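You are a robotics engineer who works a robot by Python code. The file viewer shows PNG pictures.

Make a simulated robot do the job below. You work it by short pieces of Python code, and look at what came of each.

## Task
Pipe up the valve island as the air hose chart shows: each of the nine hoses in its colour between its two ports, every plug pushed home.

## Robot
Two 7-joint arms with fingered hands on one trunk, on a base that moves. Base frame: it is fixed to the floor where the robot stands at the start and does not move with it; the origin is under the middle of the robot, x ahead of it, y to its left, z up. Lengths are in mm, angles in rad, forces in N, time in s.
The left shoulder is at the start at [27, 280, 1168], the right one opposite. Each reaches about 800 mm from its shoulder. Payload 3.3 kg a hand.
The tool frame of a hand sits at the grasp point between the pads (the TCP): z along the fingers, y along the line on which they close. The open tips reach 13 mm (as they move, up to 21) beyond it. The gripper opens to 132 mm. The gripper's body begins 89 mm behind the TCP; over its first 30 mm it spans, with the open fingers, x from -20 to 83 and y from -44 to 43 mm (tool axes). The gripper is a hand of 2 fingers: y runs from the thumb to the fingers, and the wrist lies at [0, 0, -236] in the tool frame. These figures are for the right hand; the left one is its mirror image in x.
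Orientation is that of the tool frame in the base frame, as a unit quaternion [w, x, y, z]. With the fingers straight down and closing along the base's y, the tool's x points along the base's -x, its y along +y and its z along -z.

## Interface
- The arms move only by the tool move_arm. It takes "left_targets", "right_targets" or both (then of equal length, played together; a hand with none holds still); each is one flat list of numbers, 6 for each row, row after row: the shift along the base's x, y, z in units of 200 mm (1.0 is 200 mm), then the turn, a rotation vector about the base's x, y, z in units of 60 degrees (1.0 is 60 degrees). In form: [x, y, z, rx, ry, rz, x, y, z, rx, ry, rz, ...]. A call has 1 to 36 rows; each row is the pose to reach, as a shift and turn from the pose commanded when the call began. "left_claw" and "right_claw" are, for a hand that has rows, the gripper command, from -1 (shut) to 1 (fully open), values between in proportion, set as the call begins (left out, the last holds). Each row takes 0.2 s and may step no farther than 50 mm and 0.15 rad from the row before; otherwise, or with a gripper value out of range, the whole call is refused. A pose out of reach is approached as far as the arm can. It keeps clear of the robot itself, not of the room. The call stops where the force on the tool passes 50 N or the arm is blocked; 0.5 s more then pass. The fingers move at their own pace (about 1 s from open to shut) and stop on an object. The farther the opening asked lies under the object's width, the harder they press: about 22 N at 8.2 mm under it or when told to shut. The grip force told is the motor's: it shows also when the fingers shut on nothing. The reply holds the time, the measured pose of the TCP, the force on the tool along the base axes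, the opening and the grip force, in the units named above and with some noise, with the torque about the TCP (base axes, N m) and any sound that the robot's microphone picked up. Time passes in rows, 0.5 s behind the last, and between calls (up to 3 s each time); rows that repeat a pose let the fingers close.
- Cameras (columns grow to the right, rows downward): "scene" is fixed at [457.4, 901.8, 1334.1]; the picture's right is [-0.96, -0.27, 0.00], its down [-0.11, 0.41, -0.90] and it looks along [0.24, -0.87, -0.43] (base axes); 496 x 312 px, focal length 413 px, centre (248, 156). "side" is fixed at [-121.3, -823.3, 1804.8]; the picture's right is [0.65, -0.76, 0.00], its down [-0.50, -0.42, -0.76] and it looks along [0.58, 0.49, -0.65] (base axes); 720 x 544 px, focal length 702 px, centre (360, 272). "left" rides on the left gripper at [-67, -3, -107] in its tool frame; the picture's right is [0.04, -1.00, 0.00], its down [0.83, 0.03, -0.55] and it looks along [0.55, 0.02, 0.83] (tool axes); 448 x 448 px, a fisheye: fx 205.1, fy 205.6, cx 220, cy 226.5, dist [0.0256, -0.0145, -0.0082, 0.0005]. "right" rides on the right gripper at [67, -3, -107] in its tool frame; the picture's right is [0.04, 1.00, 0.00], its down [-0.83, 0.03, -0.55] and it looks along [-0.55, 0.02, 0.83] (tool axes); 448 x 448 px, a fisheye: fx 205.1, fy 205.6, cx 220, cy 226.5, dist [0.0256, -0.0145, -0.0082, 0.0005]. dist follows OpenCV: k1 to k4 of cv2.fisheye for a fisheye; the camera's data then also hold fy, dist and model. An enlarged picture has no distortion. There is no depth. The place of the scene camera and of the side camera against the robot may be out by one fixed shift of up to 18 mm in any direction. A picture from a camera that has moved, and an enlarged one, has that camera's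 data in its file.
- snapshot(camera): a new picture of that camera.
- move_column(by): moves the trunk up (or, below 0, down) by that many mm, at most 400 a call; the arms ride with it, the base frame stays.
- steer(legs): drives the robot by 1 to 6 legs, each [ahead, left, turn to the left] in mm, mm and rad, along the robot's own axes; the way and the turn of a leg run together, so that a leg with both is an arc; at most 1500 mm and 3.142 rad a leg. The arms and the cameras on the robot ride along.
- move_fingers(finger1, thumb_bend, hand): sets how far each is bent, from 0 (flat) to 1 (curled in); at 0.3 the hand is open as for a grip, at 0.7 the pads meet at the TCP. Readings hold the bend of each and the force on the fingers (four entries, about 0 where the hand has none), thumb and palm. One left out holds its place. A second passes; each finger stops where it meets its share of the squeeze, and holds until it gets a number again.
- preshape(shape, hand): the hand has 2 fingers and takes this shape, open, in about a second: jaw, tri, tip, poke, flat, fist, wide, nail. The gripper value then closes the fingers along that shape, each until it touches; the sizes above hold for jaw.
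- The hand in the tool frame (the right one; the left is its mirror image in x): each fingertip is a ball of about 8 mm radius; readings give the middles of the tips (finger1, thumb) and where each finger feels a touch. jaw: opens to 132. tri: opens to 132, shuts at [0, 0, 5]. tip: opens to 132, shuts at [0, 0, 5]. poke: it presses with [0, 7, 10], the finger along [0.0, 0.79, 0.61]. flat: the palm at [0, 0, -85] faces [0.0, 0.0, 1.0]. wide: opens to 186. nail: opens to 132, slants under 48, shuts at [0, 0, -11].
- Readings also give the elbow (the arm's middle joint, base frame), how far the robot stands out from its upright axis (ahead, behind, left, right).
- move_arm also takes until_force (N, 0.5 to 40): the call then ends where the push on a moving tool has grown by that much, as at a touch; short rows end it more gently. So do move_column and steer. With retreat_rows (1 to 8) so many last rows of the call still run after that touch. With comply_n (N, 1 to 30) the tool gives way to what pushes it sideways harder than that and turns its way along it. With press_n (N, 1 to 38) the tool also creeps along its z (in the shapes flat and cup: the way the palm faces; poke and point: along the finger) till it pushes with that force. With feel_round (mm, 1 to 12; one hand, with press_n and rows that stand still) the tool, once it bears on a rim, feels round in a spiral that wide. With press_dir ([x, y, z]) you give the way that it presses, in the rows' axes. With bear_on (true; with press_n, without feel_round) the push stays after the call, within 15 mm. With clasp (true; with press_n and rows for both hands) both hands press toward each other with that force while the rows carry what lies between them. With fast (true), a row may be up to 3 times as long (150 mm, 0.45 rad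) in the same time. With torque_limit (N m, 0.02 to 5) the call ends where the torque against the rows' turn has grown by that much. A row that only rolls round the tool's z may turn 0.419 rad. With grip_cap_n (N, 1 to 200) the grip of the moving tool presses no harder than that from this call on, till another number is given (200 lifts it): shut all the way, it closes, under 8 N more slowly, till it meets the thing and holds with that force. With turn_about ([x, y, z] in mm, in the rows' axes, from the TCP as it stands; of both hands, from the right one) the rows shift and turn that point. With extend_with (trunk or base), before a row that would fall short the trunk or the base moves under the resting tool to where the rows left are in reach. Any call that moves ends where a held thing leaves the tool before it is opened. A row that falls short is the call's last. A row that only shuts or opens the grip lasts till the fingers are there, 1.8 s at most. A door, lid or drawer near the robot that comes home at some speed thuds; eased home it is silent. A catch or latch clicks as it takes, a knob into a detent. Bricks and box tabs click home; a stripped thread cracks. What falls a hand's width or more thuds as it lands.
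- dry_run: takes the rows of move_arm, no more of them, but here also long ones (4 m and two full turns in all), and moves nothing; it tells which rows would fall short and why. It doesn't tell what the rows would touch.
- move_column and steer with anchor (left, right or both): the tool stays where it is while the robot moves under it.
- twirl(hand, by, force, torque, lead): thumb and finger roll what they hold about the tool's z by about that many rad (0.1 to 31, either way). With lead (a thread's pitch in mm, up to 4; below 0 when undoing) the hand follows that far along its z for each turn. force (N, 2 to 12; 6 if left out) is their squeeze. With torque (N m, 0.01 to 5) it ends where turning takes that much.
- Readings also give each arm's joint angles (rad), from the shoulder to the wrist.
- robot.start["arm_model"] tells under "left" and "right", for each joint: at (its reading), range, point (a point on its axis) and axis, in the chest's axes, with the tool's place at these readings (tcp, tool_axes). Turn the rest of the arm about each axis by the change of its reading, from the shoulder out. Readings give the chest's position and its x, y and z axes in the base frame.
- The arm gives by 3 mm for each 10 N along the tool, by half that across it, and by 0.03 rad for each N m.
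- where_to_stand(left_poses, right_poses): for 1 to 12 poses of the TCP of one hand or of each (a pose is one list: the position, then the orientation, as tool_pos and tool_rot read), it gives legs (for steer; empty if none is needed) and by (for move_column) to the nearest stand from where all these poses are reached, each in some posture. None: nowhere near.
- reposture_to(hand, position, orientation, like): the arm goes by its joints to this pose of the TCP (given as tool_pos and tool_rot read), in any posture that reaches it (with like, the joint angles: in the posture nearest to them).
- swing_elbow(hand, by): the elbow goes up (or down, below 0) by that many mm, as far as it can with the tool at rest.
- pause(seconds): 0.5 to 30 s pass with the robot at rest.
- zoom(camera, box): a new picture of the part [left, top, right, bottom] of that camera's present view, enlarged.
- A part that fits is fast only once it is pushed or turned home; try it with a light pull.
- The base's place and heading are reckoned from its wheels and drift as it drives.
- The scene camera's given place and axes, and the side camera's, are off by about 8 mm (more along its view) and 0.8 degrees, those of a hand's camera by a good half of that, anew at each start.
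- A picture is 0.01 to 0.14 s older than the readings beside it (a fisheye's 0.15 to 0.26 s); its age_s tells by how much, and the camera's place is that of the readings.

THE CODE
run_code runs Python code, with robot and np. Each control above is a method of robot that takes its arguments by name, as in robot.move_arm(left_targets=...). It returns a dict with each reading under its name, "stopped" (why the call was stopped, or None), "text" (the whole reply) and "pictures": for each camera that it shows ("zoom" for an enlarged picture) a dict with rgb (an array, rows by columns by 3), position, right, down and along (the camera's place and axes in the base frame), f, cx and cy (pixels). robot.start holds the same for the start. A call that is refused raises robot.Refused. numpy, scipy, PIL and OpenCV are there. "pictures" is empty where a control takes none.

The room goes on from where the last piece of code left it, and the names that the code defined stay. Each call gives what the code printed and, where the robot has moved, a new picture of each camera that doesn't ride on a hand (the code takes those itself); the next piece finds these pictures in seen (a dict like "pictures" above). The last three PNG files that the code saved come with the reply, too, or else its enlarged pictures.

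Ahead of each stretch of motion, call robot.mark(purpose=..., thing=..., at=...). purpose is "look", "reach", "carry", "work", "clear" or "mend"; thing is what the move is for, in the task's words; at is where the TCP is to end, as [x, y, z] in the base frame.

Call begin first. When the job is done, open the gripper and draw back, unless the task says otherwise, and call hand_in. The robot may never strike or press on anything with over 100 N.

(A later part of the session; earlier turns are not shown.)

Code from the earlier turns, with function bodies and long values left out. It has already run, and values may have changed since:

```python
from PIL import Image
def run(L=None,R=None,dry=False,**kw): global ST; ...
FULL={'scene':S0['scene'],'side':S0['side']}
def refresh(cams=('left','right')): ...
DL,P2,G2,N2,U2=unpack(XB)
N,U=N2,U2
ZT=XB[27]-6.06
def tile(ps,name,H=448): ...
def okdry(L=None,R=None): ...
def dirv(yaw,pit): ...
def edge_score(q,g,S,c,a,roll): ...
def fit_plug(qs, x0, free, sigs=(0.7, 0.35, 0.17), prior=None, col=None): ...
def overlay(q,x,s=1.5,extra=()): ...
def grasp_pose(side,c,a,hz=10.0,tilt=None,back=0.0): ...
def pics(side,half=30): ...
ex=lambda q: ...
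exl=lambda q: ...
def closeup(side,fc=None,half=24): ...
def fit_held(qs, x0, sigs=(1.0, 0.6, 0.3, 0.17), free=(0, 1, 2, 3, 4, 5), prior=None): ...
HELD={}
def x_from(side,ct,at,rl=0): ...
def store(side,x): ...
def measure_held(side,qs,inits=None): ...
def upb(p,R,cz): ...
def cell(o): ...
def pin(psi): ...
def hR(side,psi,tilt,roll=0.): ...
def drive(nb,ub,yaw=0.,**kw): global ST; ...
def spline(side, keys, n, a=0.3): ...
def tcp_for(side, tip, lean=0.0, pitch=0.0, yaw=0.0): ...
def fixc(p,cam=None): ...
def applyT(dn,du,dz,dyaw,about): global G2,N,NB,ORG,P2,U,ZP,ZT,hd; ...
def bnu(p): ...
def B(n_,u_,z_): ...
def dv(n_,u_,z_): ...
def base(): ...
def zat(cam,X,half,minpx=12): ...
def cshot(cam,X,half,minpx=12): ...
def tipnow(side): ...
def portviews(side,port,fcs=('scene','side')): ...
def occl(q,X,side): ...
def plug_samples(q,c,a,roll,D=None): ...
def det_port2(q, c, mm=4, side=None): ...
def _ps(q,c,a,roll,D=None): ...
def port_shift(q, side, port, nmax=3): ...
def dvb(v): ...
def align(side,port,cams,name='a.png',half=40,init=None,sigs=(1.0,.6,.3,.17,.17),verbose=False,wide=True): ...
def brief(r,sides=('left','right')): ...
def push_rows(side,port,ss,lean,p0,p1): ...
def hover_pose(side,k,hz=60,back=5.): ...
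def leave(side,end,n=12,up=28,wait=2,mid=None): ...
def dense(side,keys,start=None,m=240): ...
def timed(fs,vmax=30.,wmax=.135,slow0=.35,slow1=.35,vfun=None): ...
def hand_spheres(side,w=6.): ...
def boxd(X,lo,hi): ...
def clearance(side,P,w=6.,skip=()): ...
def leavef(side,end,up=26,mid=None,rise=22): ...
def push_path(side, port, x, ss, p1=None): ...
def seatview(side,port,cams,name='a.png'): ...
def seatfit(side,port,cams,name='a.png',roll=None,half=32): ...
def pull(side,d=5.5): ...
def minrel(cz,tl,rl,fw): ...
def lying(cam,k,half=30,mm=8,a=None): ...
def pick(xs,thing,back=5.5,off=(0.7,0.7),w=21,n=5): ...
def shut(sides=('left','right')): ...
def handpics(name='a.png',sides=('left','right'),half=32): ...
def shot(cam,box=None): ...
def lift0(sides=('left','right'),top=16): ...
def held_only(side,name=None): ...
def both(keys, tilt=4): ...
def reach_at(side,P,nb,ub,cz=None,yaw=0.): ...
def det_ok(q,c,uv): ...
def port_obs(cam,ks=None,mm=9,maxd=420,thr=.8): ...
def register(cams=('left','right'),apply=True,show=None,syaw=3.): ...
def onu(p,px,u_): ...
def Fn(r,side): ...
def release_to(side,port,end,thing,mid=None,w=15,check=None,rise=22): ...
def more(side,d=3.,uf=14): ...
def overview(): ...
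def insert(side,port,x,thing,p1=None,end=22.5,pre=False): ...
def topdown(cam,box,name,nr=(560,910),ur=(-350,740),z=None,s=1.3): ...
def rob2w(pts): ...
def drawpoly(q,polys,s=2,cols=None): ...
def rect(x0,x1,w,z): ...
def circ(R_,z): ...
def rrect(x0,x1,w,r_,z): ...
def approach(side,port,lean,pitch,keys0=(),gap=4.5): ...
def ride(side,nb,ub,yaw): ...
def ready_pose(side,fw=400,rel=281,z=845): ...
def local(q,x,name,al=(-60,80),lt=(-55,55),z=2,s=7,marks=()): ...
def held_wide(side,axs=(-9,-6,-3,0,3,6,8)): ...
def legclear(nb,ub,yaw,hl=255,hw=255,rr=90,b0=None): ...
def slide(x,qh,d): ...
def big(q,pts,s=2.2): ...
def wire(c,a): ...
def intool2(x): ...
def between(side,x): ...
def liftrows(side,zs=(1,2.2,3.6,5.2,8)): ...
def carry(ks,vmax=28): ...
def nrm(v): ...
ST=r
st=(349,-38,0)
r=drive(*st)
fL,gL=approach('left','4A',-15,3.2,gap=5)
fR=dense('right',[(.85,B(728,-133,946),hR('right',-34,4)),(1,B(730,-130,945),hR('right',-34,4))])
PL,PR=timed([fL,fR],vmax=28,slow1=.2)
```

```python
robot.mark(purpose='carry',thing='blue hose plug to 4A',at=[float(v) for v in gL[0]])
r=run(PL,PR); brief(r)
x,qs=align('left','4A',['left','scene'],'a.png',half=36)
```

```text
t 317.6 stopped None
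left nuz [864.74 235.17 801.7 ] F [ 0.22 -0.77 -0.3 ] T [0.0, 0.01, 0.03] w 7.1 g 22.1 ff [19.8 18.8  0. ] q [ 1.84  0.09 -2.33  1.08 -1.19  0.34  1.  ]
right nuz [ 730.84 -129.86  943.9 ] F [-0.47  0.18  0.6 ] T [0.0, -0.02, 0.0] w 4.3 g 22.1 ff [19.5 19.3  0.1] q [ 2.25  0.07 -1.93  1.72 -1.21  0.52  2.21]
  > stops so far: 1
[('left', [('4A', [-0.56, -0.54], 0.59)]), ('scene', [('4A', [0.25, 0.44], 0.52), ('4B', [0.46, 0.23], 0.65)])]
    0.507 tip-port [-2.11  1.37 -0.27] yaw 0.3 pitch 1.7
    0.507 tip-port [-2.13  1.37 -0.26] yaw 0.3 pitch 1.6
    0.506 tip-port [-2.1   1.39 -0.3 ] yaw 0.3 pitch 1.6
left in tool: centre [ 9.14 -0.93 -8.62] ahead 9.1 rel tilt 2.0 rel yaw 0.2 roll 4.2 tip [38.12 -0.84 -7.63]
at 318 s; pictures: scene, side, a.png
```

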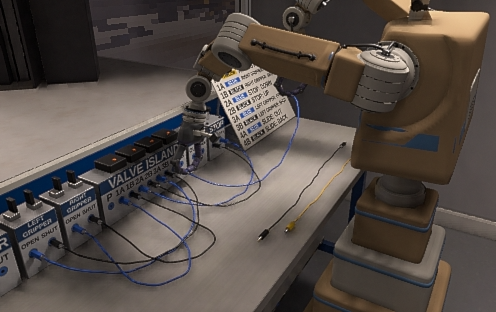

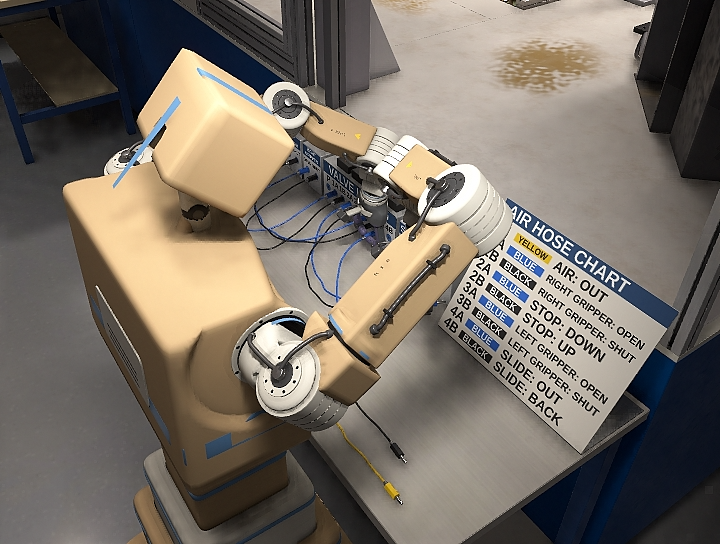

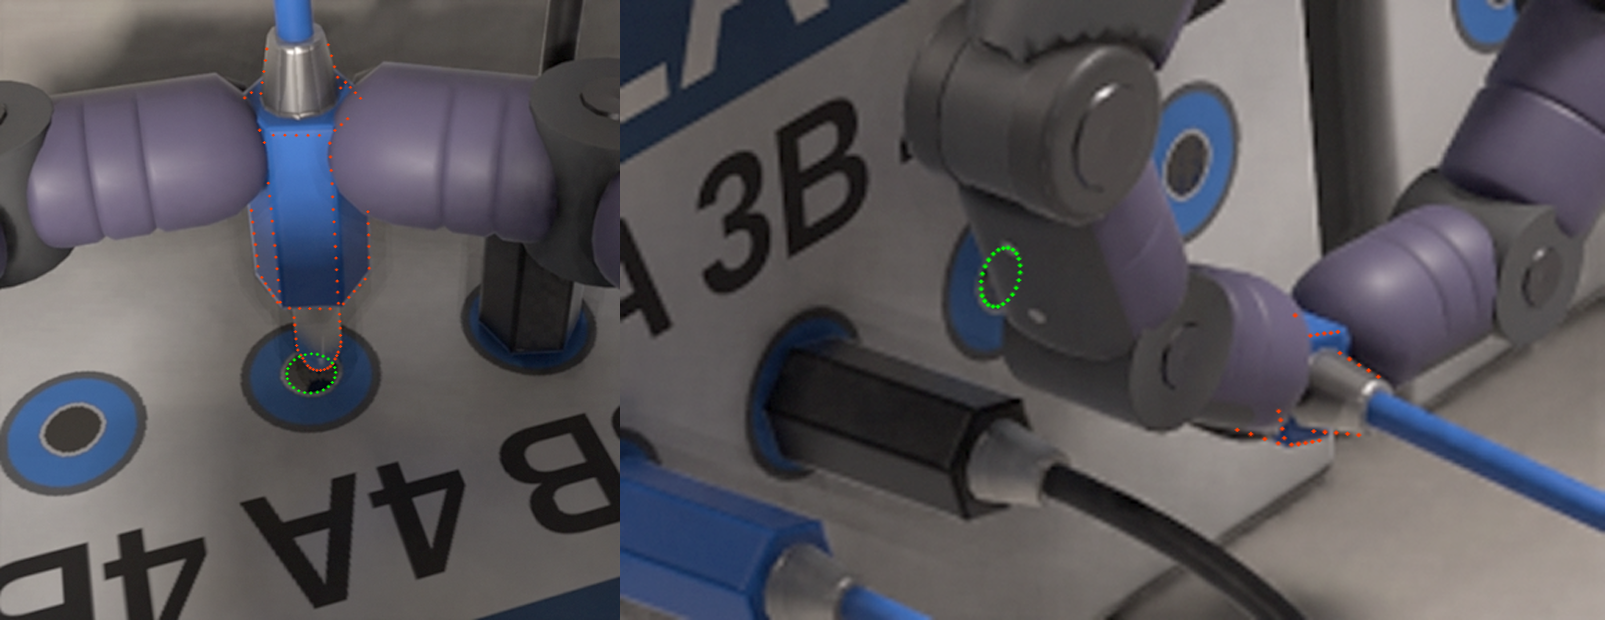

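```python
x1=x.copy(); qh,qf=qs
x,qs=align('left','4A',['left','scene','side'],'a.png',half=34,init=x1)
qh,qf,qd=qs
qz=dict(zat('scene',P2['4A']-N*24+U*10,30,8)); qz['position']=qf['position']
pts=[(wire(P2['3B']-N*13,N),(255,0,0)),(wire(P2['3A']-N*13,N),(255,0,0)),(wire(x[:3],dirv(*np.radians(x[3:5]))),(255,255,0))]
Image.fromarray(big(qz,pts,3)).save('b.png')
```

```text
[('left', [('4A', [-0.6, -0.61], 0.6)]), ('scene', [('4A', [0.38, 0.46], 0.53), ('4B', [0.67, 0.26], 0.67)]), ('side', [('4B', [0.25, 0.16], 0.74)])]
    0.51 tip-port [-2.8   1.26  0.76] yaw 0.2 pitch 2.8
    0.509 tip-port [-2.81  1.25  0.76] yaw 0.2 pitch 2.8
    0.507 tip-port [-2.84  1.26  0.81] yaw 0.4 pitch 2.8
left in tool: centre [ 8.5  -1.01 -9.13] ahead 8.5 rel tilt 0.9 rel yaw 0.0 roll 1.3 tip [37.5  -1.01 -8.69]
at 318 s; pictures: a.png, b.png
```

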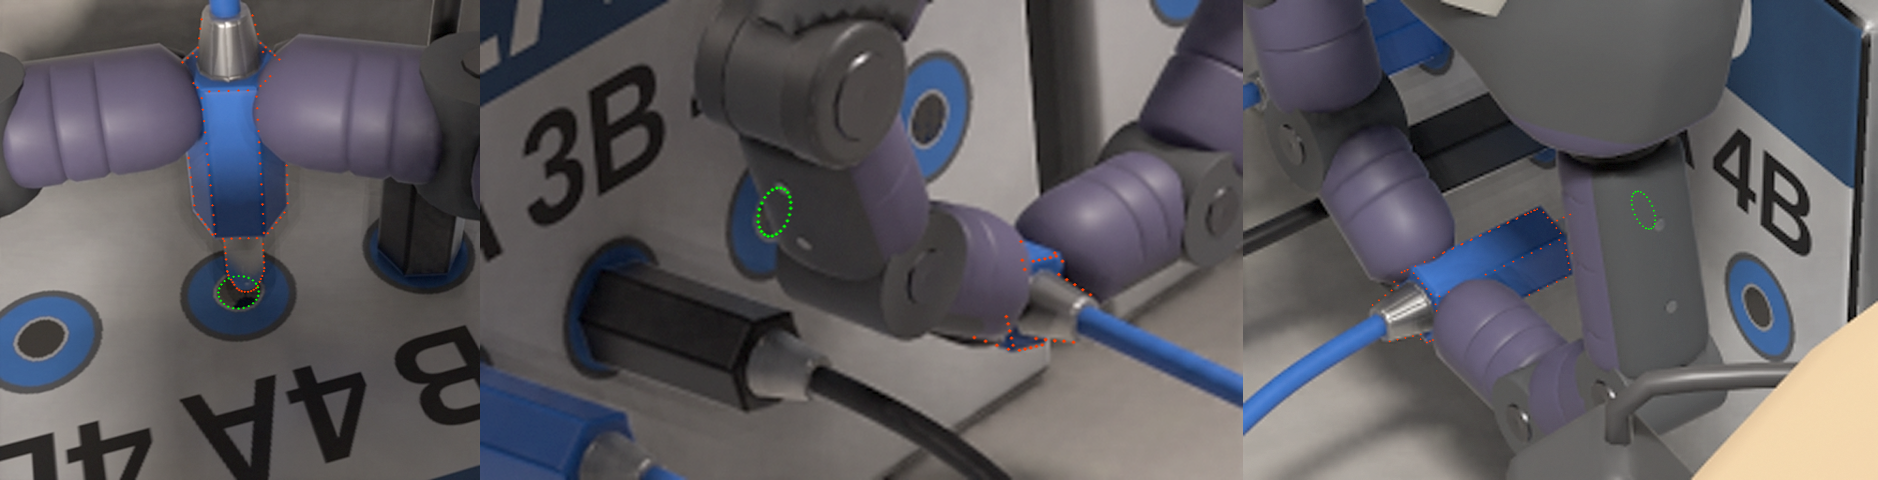

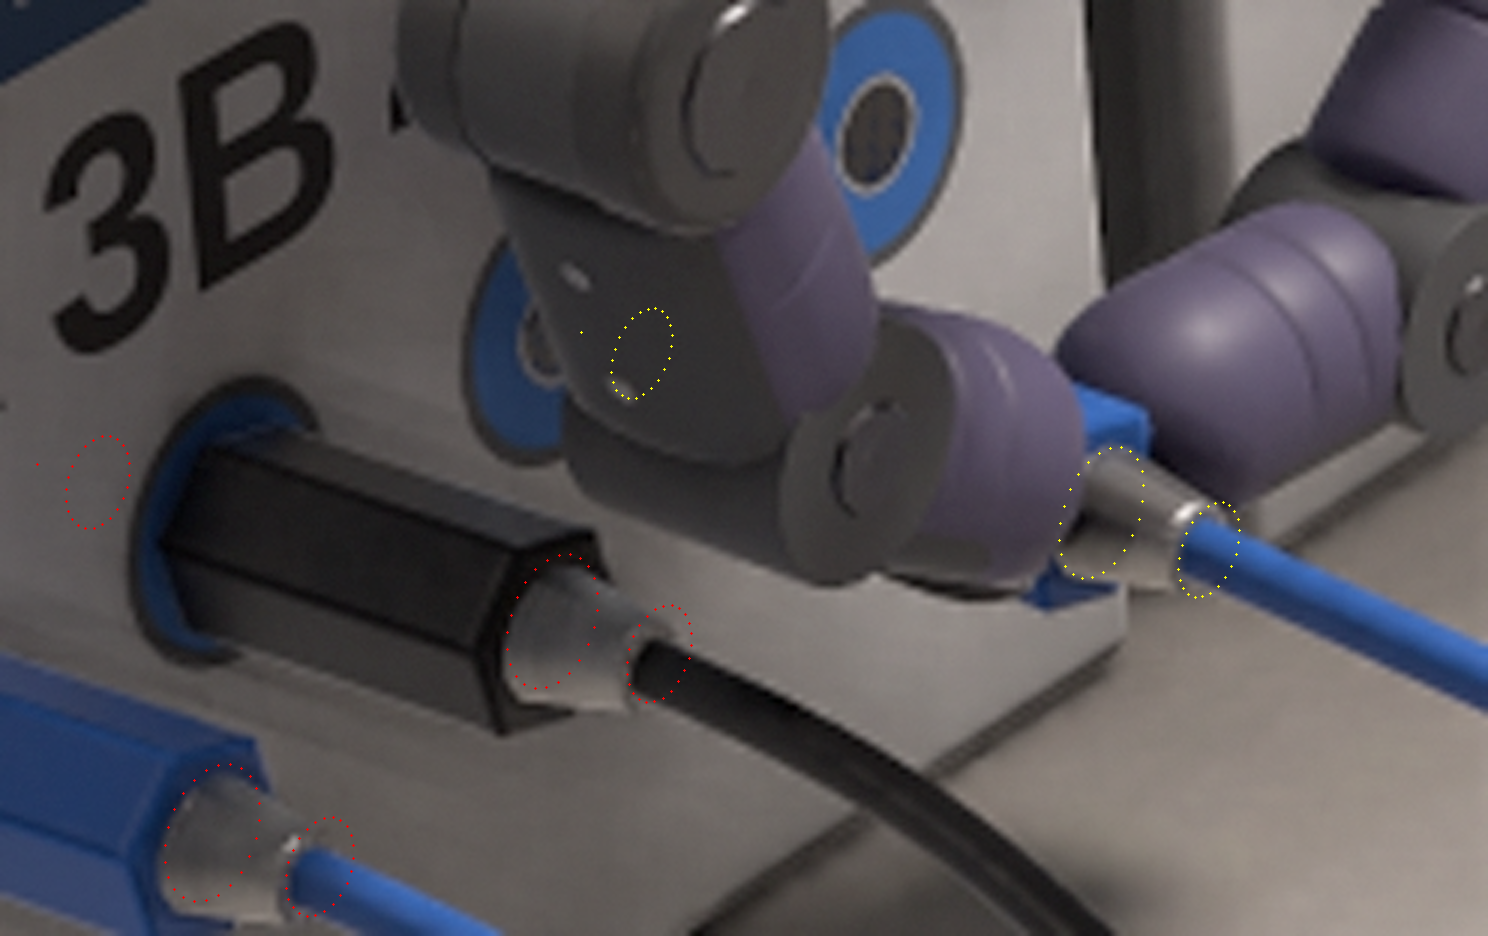

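```python
r=insert('left','4A',x,'blue hose plug into 4A',pre=True); print(r.get('snap'),r.get('pull'))
seatview('left','4A',['left','side','scene'])
```

```text
{'box': (2.4, 1), 'valve': (14.8, 1), 'knob': (22.6, 1), 'plug': (2.6, 0)}
t 318.8 stopped None
left nuz [870.58 234.01 800.6 ] F [-1.51  0.92 -0.7 ] T [0.0, 0.05, 0.04] w 6.4 g 22.2 ff [19.8 19.2  0. ] q [ 1.83  0.06 -2.36  1.01 -1.19  0.37  0.96]
  > stops so far: 1
t 320.5 stopped None
left nuz [885.37 233.52 802.1 ] F [-17.76  -0.04   1.7 ] T [-0.05, -0.12, -0.02] w 6.4 g 21.7 ff [20.8 21.7  0.1] q [ 1.77 -0.01 -2.39  0.79 -1.23  0.45  0.84]
  > heard: snap
  > stops so far: 1
t 321.4 stopped None
left nuz [883.72 234.2  802.3 ] F [ 5.03  1.37 -1.19] T [-0.03, 0.1, 0.03] w 5.9 g 21.5 ff [20.  20.1  0. ] q [ 1.79  0.02 -2.34  0.88 -1.23  0.39  0.88]
  > stops so far: 1
True 5.0269154286342985
at 321 s; pictures: scene, side, a.png
```

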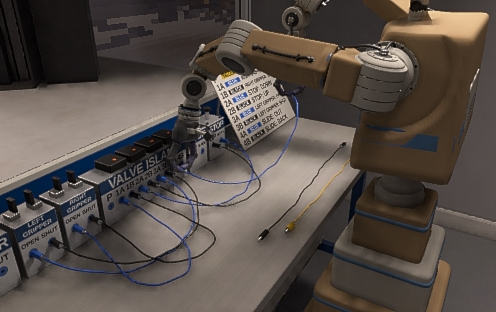

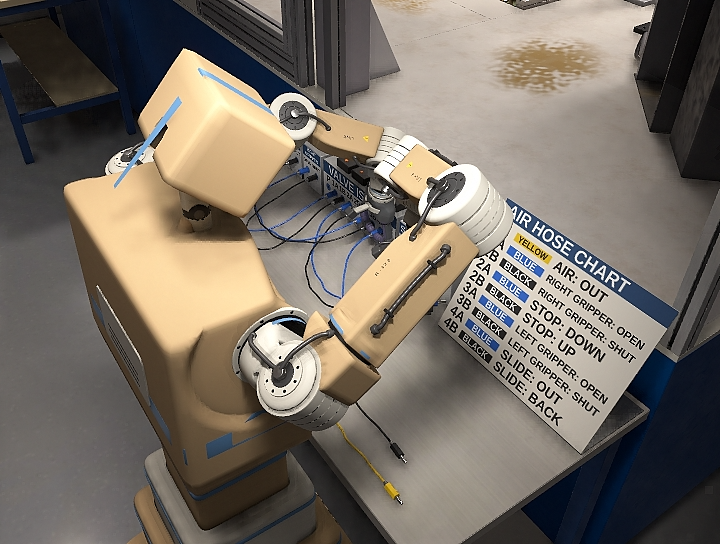

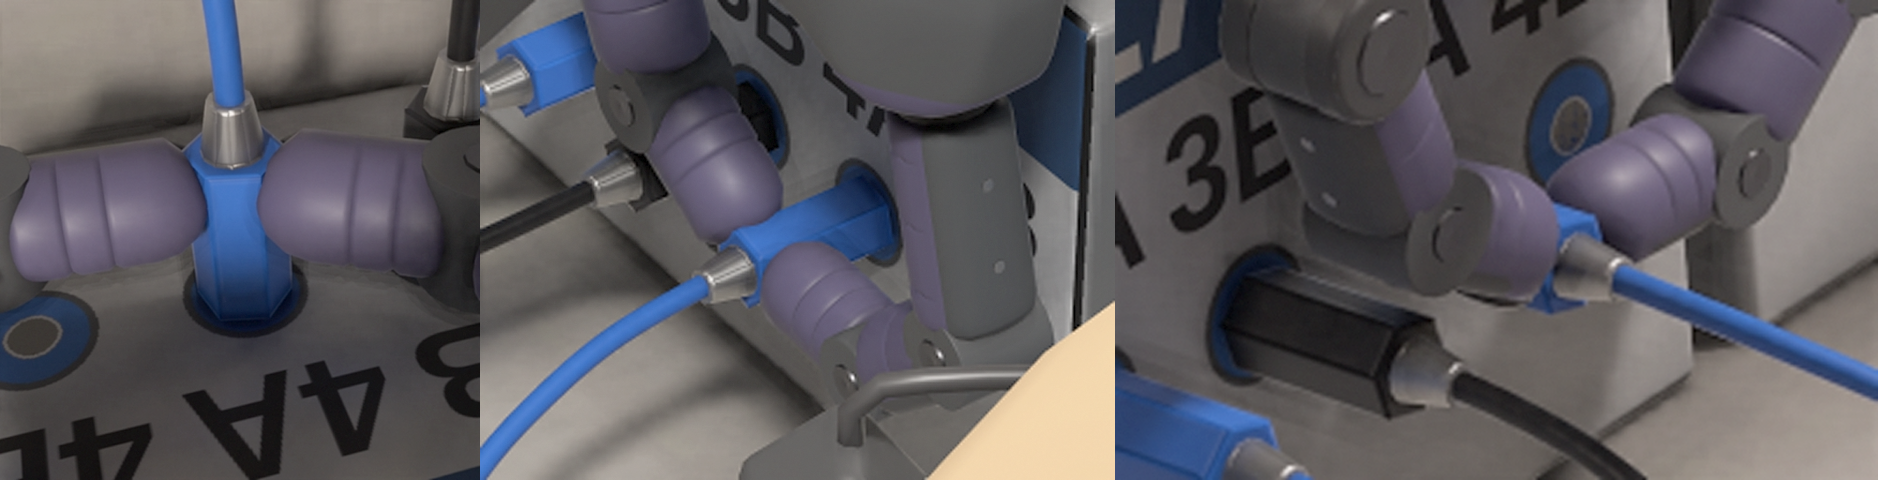

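```python
r=release_to('left','4A',ready_pose('left',fw=385,rel=286,z=855),'blue hose plug in 4A',w=15,rise=16)
st=(350,236,0); print(legclear(*st),bnu(ride('right',*st)))
if r is not None and r['stopped'] is None:
    robot.mark(purpose='carry',thing='blue hose plug to SLIDE OUT',at=[float(v) for v in ride('right',*st)])
    r=drive(*st); brief(r); print(base())
    ob=register(show='a.png',syaw=6.); print(base())
    im=held_only('right'); tile([FULL['right']],'b.png',700)
    for l in (-4,-8,-12): print(l,clearance('right',[tcp_for('right',P2['SLo']+N*16.5,l,3)],6),[reach_at('right',tcp_for('right',P2['SLo']+N*s,l,3),*base()[:2]) for s in (-5,22)])
```

```text
17 {'box': (3.4, 1), 'valve': (15.7, 0), 'knob': (23.6, 1), 'plug': (1.2, 1)}
t 326.8 stopped None
left nuz [737.4  253.29 855.1 ] F [ 0.11 -0.38  0.  ] T [0.02, 0.01, 0.0] w 15.4 g 0.2 ff [0. 0. 0.] q [ 2.04  0.61 -2.06  1.92 -1.29  0.21  2.82]
  > stops so far: 1
(np.float64(115.0), np.float64(17.7)) [731.05 138.69 943.2 ]
t 328.7 stopped None
left nuz [728.63 520.91 856.  ] F [-0.48  0.59 -0.1 ] T [0.01, 0.01, 0.01] w 15.4 g 0.1 ff [0.1 0.  0. ] q [ 2.04  0.6  -2.06  1.92 -1.29  0.22  2.82]
right nuz [727.49 138.04 943.7 ] F [-0.17 -0.15 -0.3 ] T [0.02, 0.03, 0.02] w 4.3 g 22.5 ff [19.5 19.6  0. ] q [ 2.25  0.07 -1.94  1.72 -1.21  0.52  2.21]
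  > stops so far: 1
(np.float64(346.1), np.float64(237.3), np.float64(0.21))
register [('r', '4B'), ('r', 'SLb')] dn du dz [-2.95  1.61 -0.01] yaw deg -0.01 rms 0.34
(np.float64(349.0), np.float64(235.6), np.float64(0.21))
score 0.52 right in tool: centre [-7.12 -0.65 -7.69] ahead 7.1 rel tilt 1.9 rel yaw -0.1 roll 0.6 tip [-36.1   -0.71  -6.75]
-4 {'box': (7.6, 0), 'valve': (20.1, 0), 'knob': (23.6, 0)} [(0.0, 0.28, 0.76), (0.0, 0.12, 0.5)]
-8 {'box': (5.8, 0), 'valve': (23.8, 0), 'knob': (23.4, 0)} [(0.0, 0.31, 0.84), (0.0, 0.2, 0.54)]
-12 {'box': (4.1, 0), 'valve': (24.5, 0), 'knob': (23.3, 0)} [(0.0, 0.34, 0.91), (0.0, 0.29, 0.58)]
at 329 s; pictures: scene, side, a.png, b.png
```

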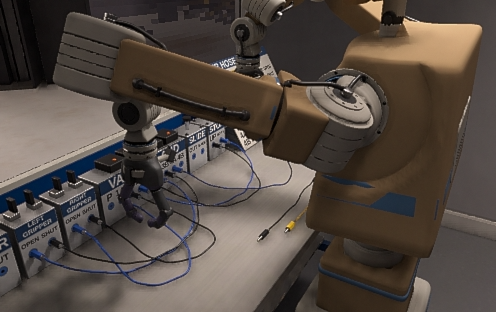

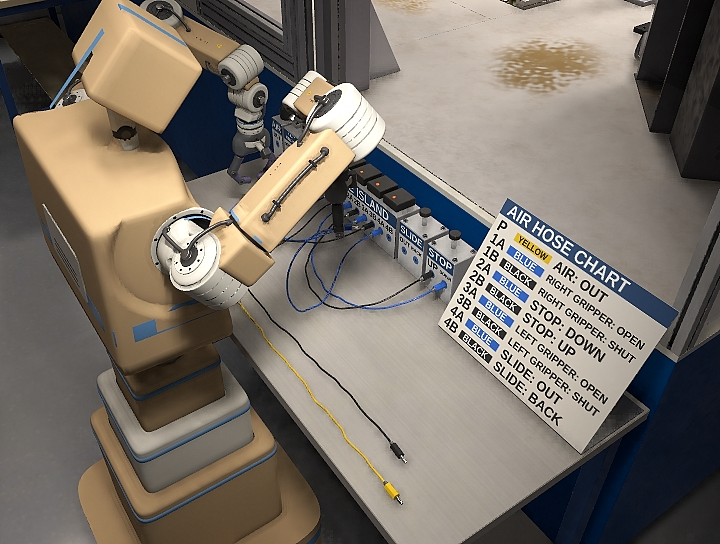

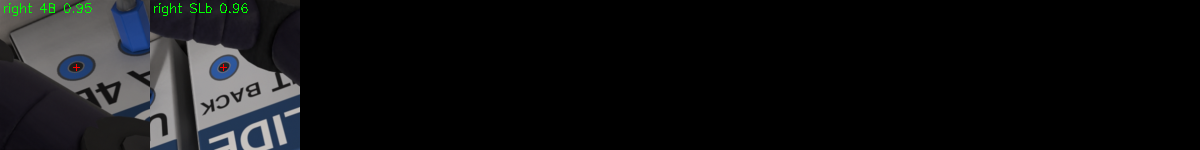

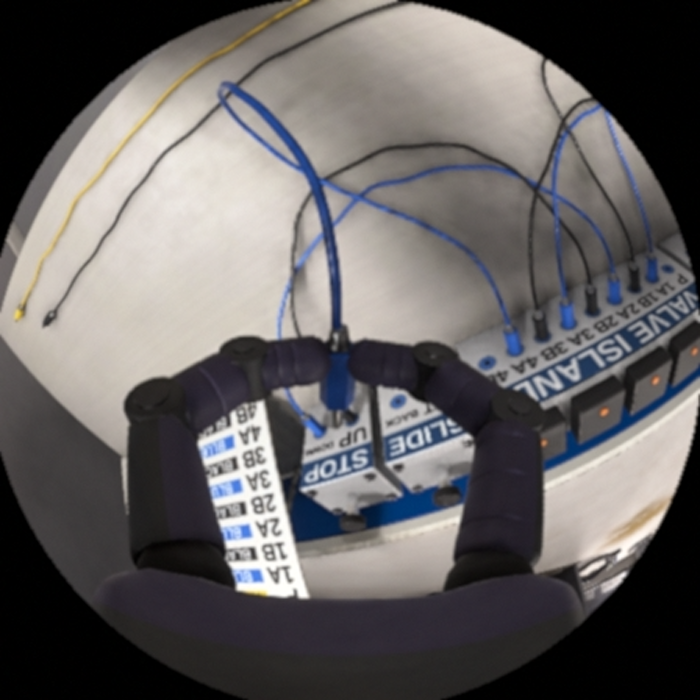

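```python
HELD['right']=(np.array([-6.8,-.65,-8.1]),nrm([-1,-.003,.02]),0.5)
fR,gR=approach('right','SLo',-10,2.5,gap=5)
PR=timed([fR],vmax=28,slow1=.2)[0]; print(len(PR),clearance('right',PR))
if okdry(None,PR+[tcp_for('right',P2['SLo']+N*22,-10,2.5)]):
    robot.mark(purpose='carry',thing='blue hose plug to SLIDE OUT',at=[float(v) for v in gR[0]])
    r=run(None,PR); brief(r,('right',))
    x,qs=align('right','SLo',['right','side'],'a.png',half=36)
    tile([overlay(zat('scene',P2['SLo']-N*24,34,10),None)],'b.png',400)
```

```text
10 {'box': (23.0, 9)}
t 331.8 stopped None
right nuz [865.3 146.1 800. ] F [-0.07  0.6  -0.2 ] T [0.06, -0.02, 0.02] w 4.3 g 22.4 ff [19.8 19.9  0.1] q [ 1.83 -0.02 -2.28  1.05 -0.81  0.52  1.25]
  > stops so far: 1
[('right', [('SLo', [0.77, -3.12], 0.62)]), ('side', [('SLb', [0.13, 0.09], 0.74)])]
    0.456 tip-port [-1.74  0.33 -0.48] yaw -0.5 pitch 2.1
    0.456 tip-port [-1.77  0.34 -0.47] yaw -0.5 pitch 2.0
    0.454 tip-port [-1.8   0.34 -0.47] yaw -0.4 pitch 2.1
right in tool: centre [ -9.09  -0.99 -10.13] ahead 9.1 rel tilt 1.7 rel yaw -0.5 roll 2.2 tip [-38.08  -1.23  -9.27]
at 332 s; pictures: scene, side, a.png, b.png
```

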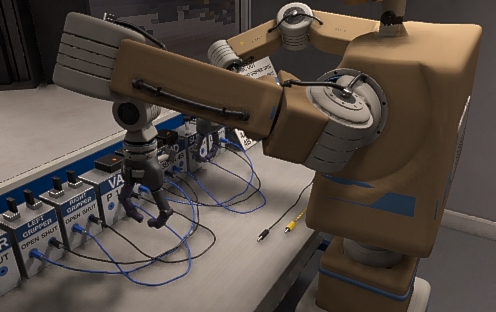

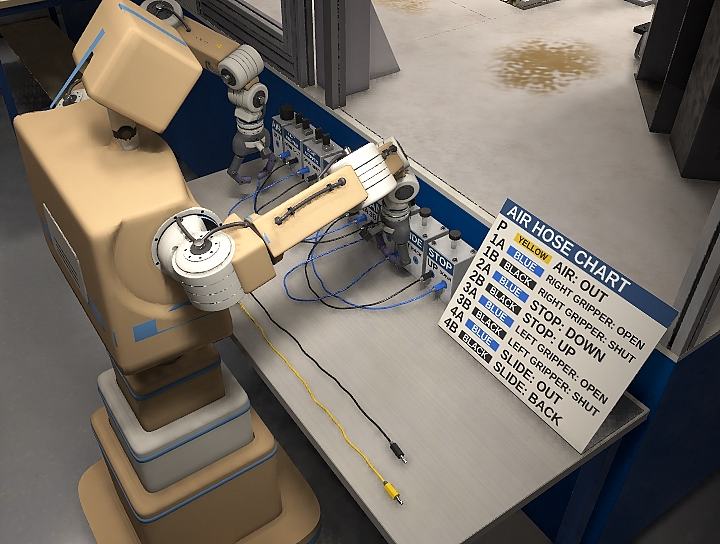

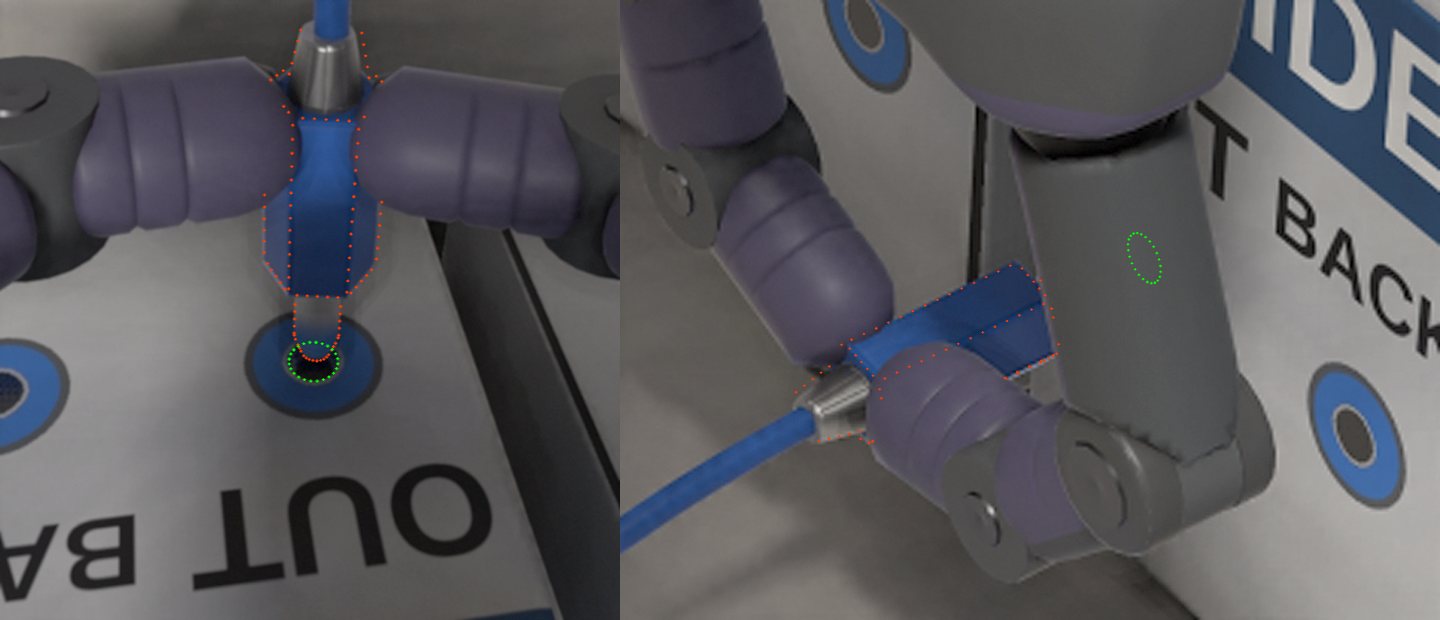

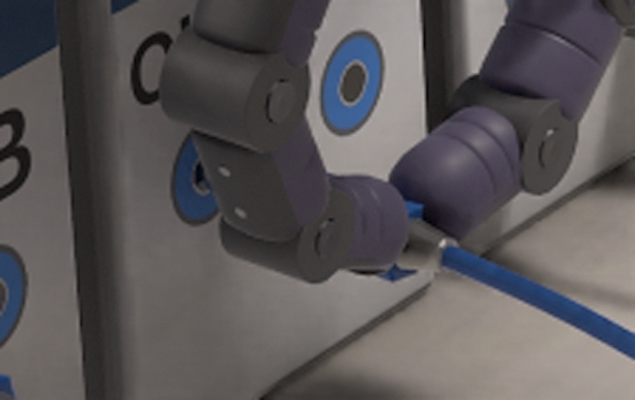

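```python
r=insert('right','SLo',x,'blue hose plug into SLIDE OUT',pre=False); print(r.get('snap'),r.get('pull'))
seatview('right','SLo',['right','side','scene'])
```

```text
{'box': (4.6, 1), 'knob': (23.4, 1)}
t 333.0 stopped None
right nuz [869.96 146.18 802.  ] F [-1.6  -0.97 -0.7 ] T [0.0, -0.02, -0.03] w 4.2 g 22.5 ff [19.8 20.6  0.1] q [ 1.81 -0.04 -2.26  0.98 -0.85  0.55  1.19]
  > stops so far: 1
t 334.5 stopped None
right nuz [883.62 147.86 803.6 ] F [-15.49  -2.93   1.2 ] T [-0.02, -0.1, -0.1] w 4.7 g 21.5 ff [20.7 23.9  0.1] q [ 1.78 -0.11 -2.33  0.81 -0.84  0.66  1.15]
  > heard: snap
  > stops so far: 1
t 335.4 stopped None
right nuz [883.45 147.71 804.  ] F [-0.64 -1.62 -0.54] T [0.07, 0.07, -0.03] w 4.7 g 21.9 ff [20.8 23.5  0. ] q [ 1.77 -0.08 -2.24  0.83 -0.92  0.59  1.1 ]
  > stops so far: 1
True -0.6442327915613618
at 335 s; pictures: scene, side, a.png
```

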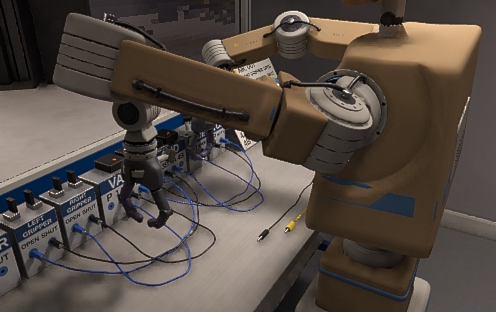

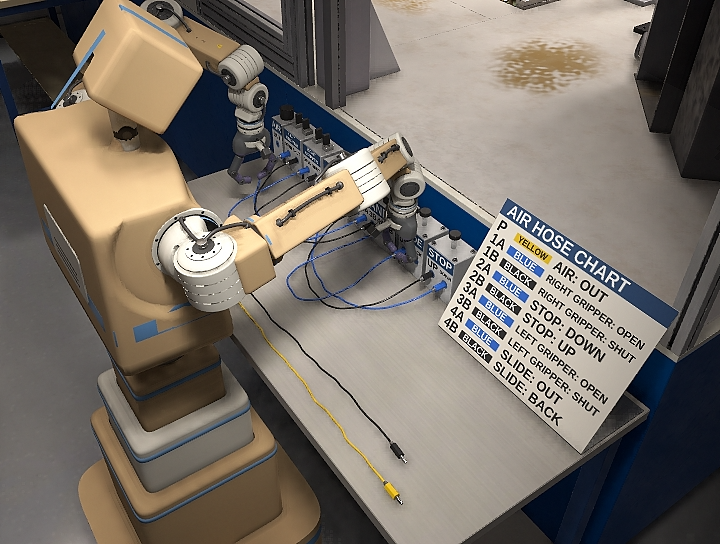

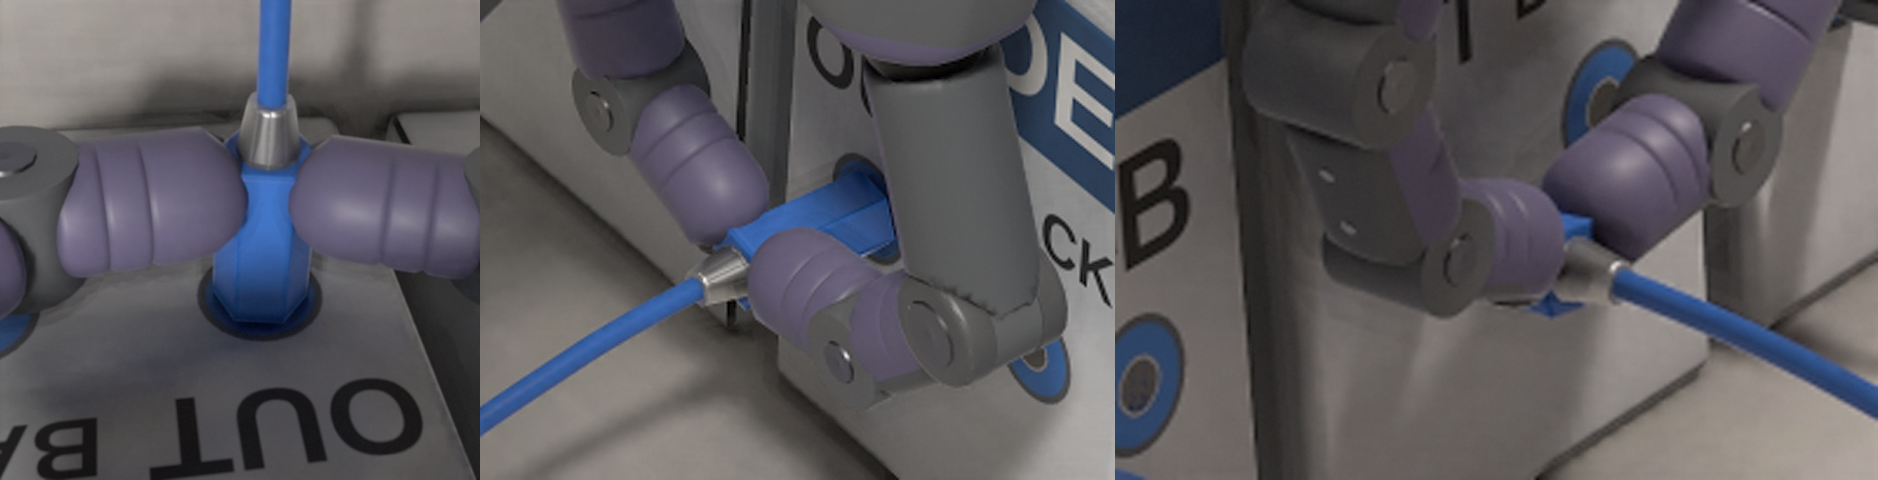

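```python
r=pull('right',1.6); print(Fn(r,'right'))
seatview('right','SLo',['right','side'])
```

```text
t 336.3 stopped None
right nuz [883.05 145.83 804.  ] F [ 8.33 -0.61 -0.28] T [0.01, 0.08, 0.0] w 4.6 g 22.1 ff [21.1 22.3  0.1] q [ 1.77 -0.07 -2.23  0.85 -0.92  0.57  1.1 ]
  > stops so far: 1
8.329399301836858
at 336 s; pictures: scene, side, a.png
```

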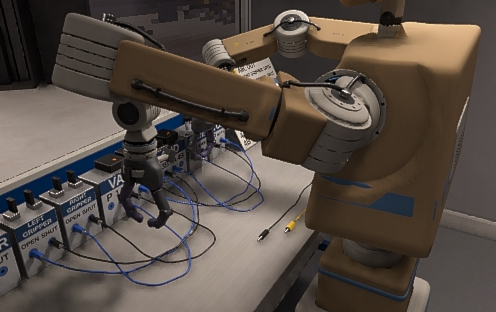

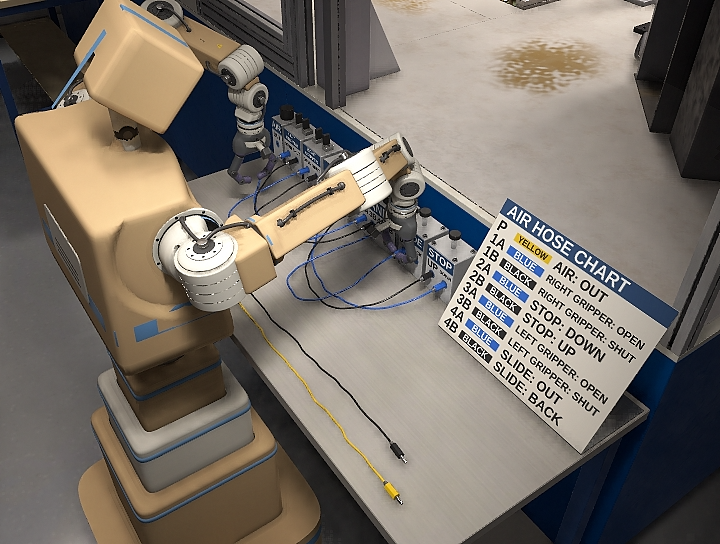

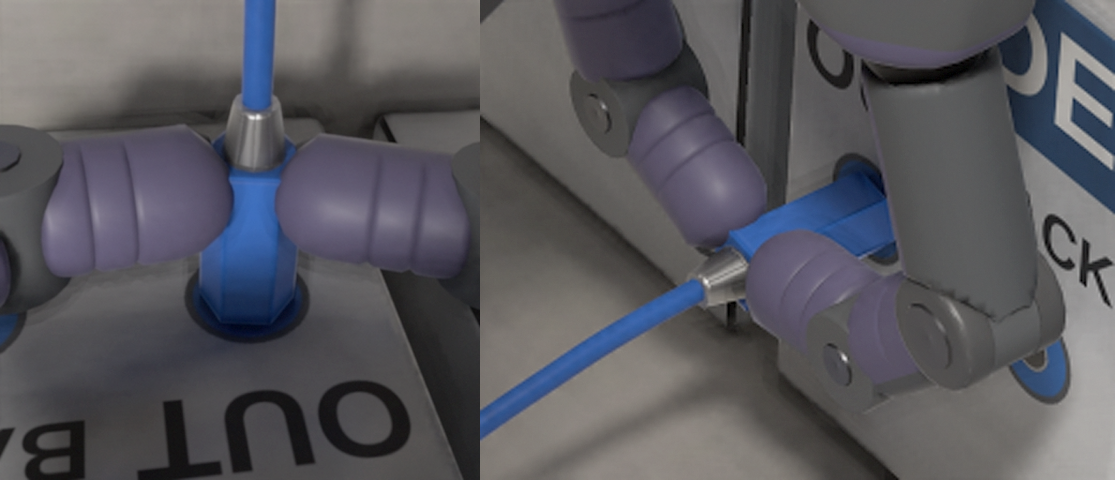

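```python
r=release_to('right','SLo',ready_pose('right',fw=398,rel=286,z=855),'blue hose plug in SLIDE OUT',w=16,rise=14)
refresh(); im=topdown('side',None,'b.png',nr=(490,910)); im=topdown('scene',[200,150,360,270],'a.png',nr=(500,720),ur=(100,450),s=3)
```

```text
17 {'box': (6.4, 1), 'valve': (24.9, 1), 'knob': (24.0, 1)}
t 342.2 stopped None
right nuz [743.01 -48.65 854.7 ] F [ 0.32 -0.01  0.  ] T [-0.01, 0.01, 0.02] w 15.8 g 0.1 ff [0. 0. 0.] q [ 2.06  0.57 -2.1   1.87 -1.25  0.24  2.8 ]
  > stops so far: 1
at 342 s; pictures: scene, side, b.png, a.png
```

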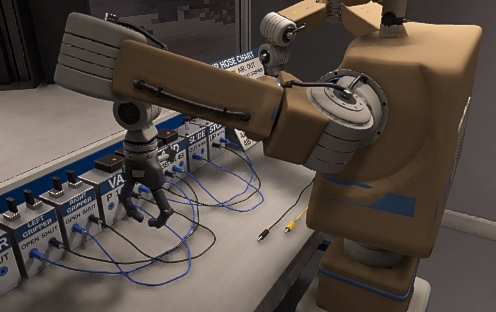

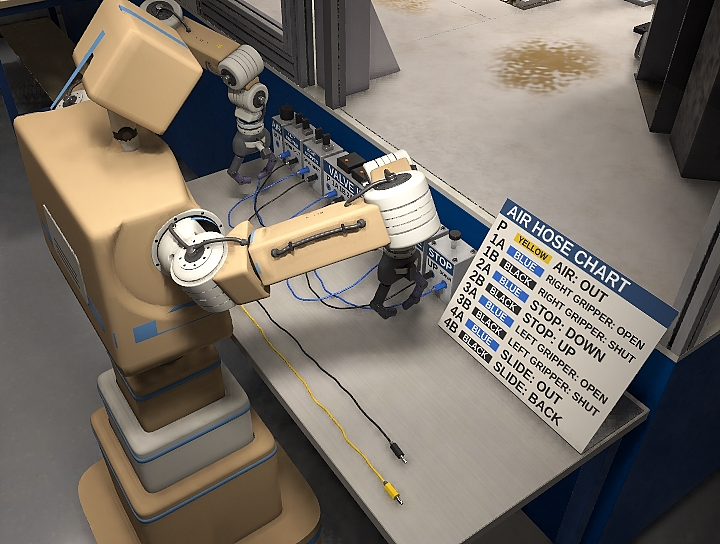

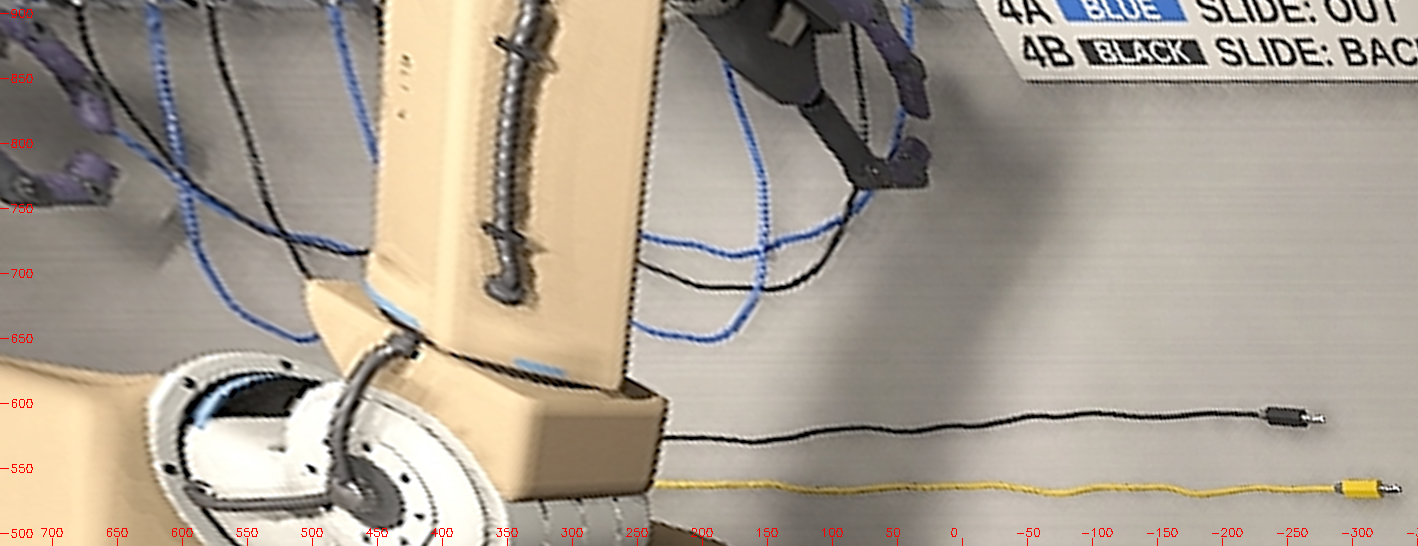

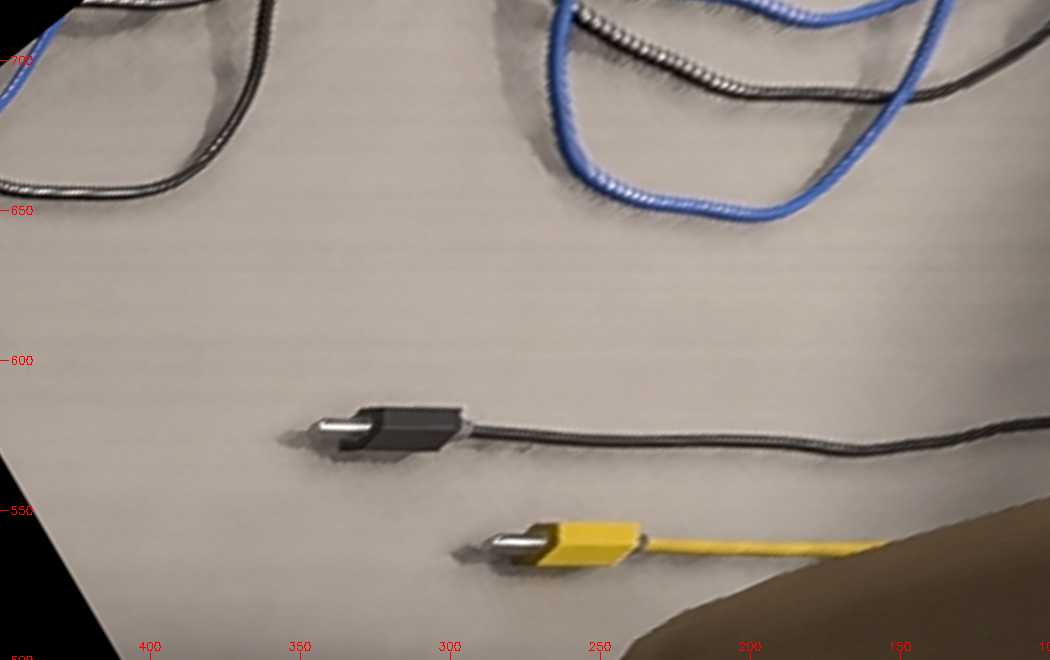

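```python
G2['8L']=B(575,319,ZT+6.1); G2['8R']=B(588,-251,ZT+6.1)
st=(190,36,0); print(legclear(*st))
robot.mark(purpose='reach',thing='black hose for 4B',at=[float(v) for v in ride('left',*st)])
r=drive(*st); brief(r); print(base())
refresh(); tile([FULL['left'],FULL['right']],'c.png',600)
xL,qL=lying('left','8L',mm=14,a=U); xR,qR=lying('right','8R',mm=14,a=-U)
tile([overlay(qL,xL),overlay(qR,xR)],'b.png',520)
```

```text
(np.float64(190.1), np.float64(21.6))
t 344.5 stopped None
left nuz [569.59 317.05 856.1 ] F [-1.87 -0.01  1.  ] T [0.02, -0.02, -0.01] w 15.4 g 0.0 ff [0. 0. 0.] q [ 2.04  0.61 -2.06  1.92 -1.29  0.22  2.82]
right nuz [ 580.77 -249.51  854.1 ] F [ 0.7  -0.63  0.5 ] T [-0.01, 0.02, -0.01] w 15.8 g 0.0 ff [0.1 0.  0.1] q [ 2.06  0.57 -2.1   1.87 -1.25  0.24  2.8 ]
  > stops so far: 1
(np.float64(188.3), np.float64(28.4), np.float64(0.04))
8L at [573.86 318.15 768.21] moved [-1.14 -0.85  0.  ] yaw 87.8 score 0.54
8R at [ 584.3  -251.29  768.21] moved [-3.7  -0.29  0.  ] yaw -94.9 score 0.48
at 344 s; pictures: scene, side, c.png, b.png
```

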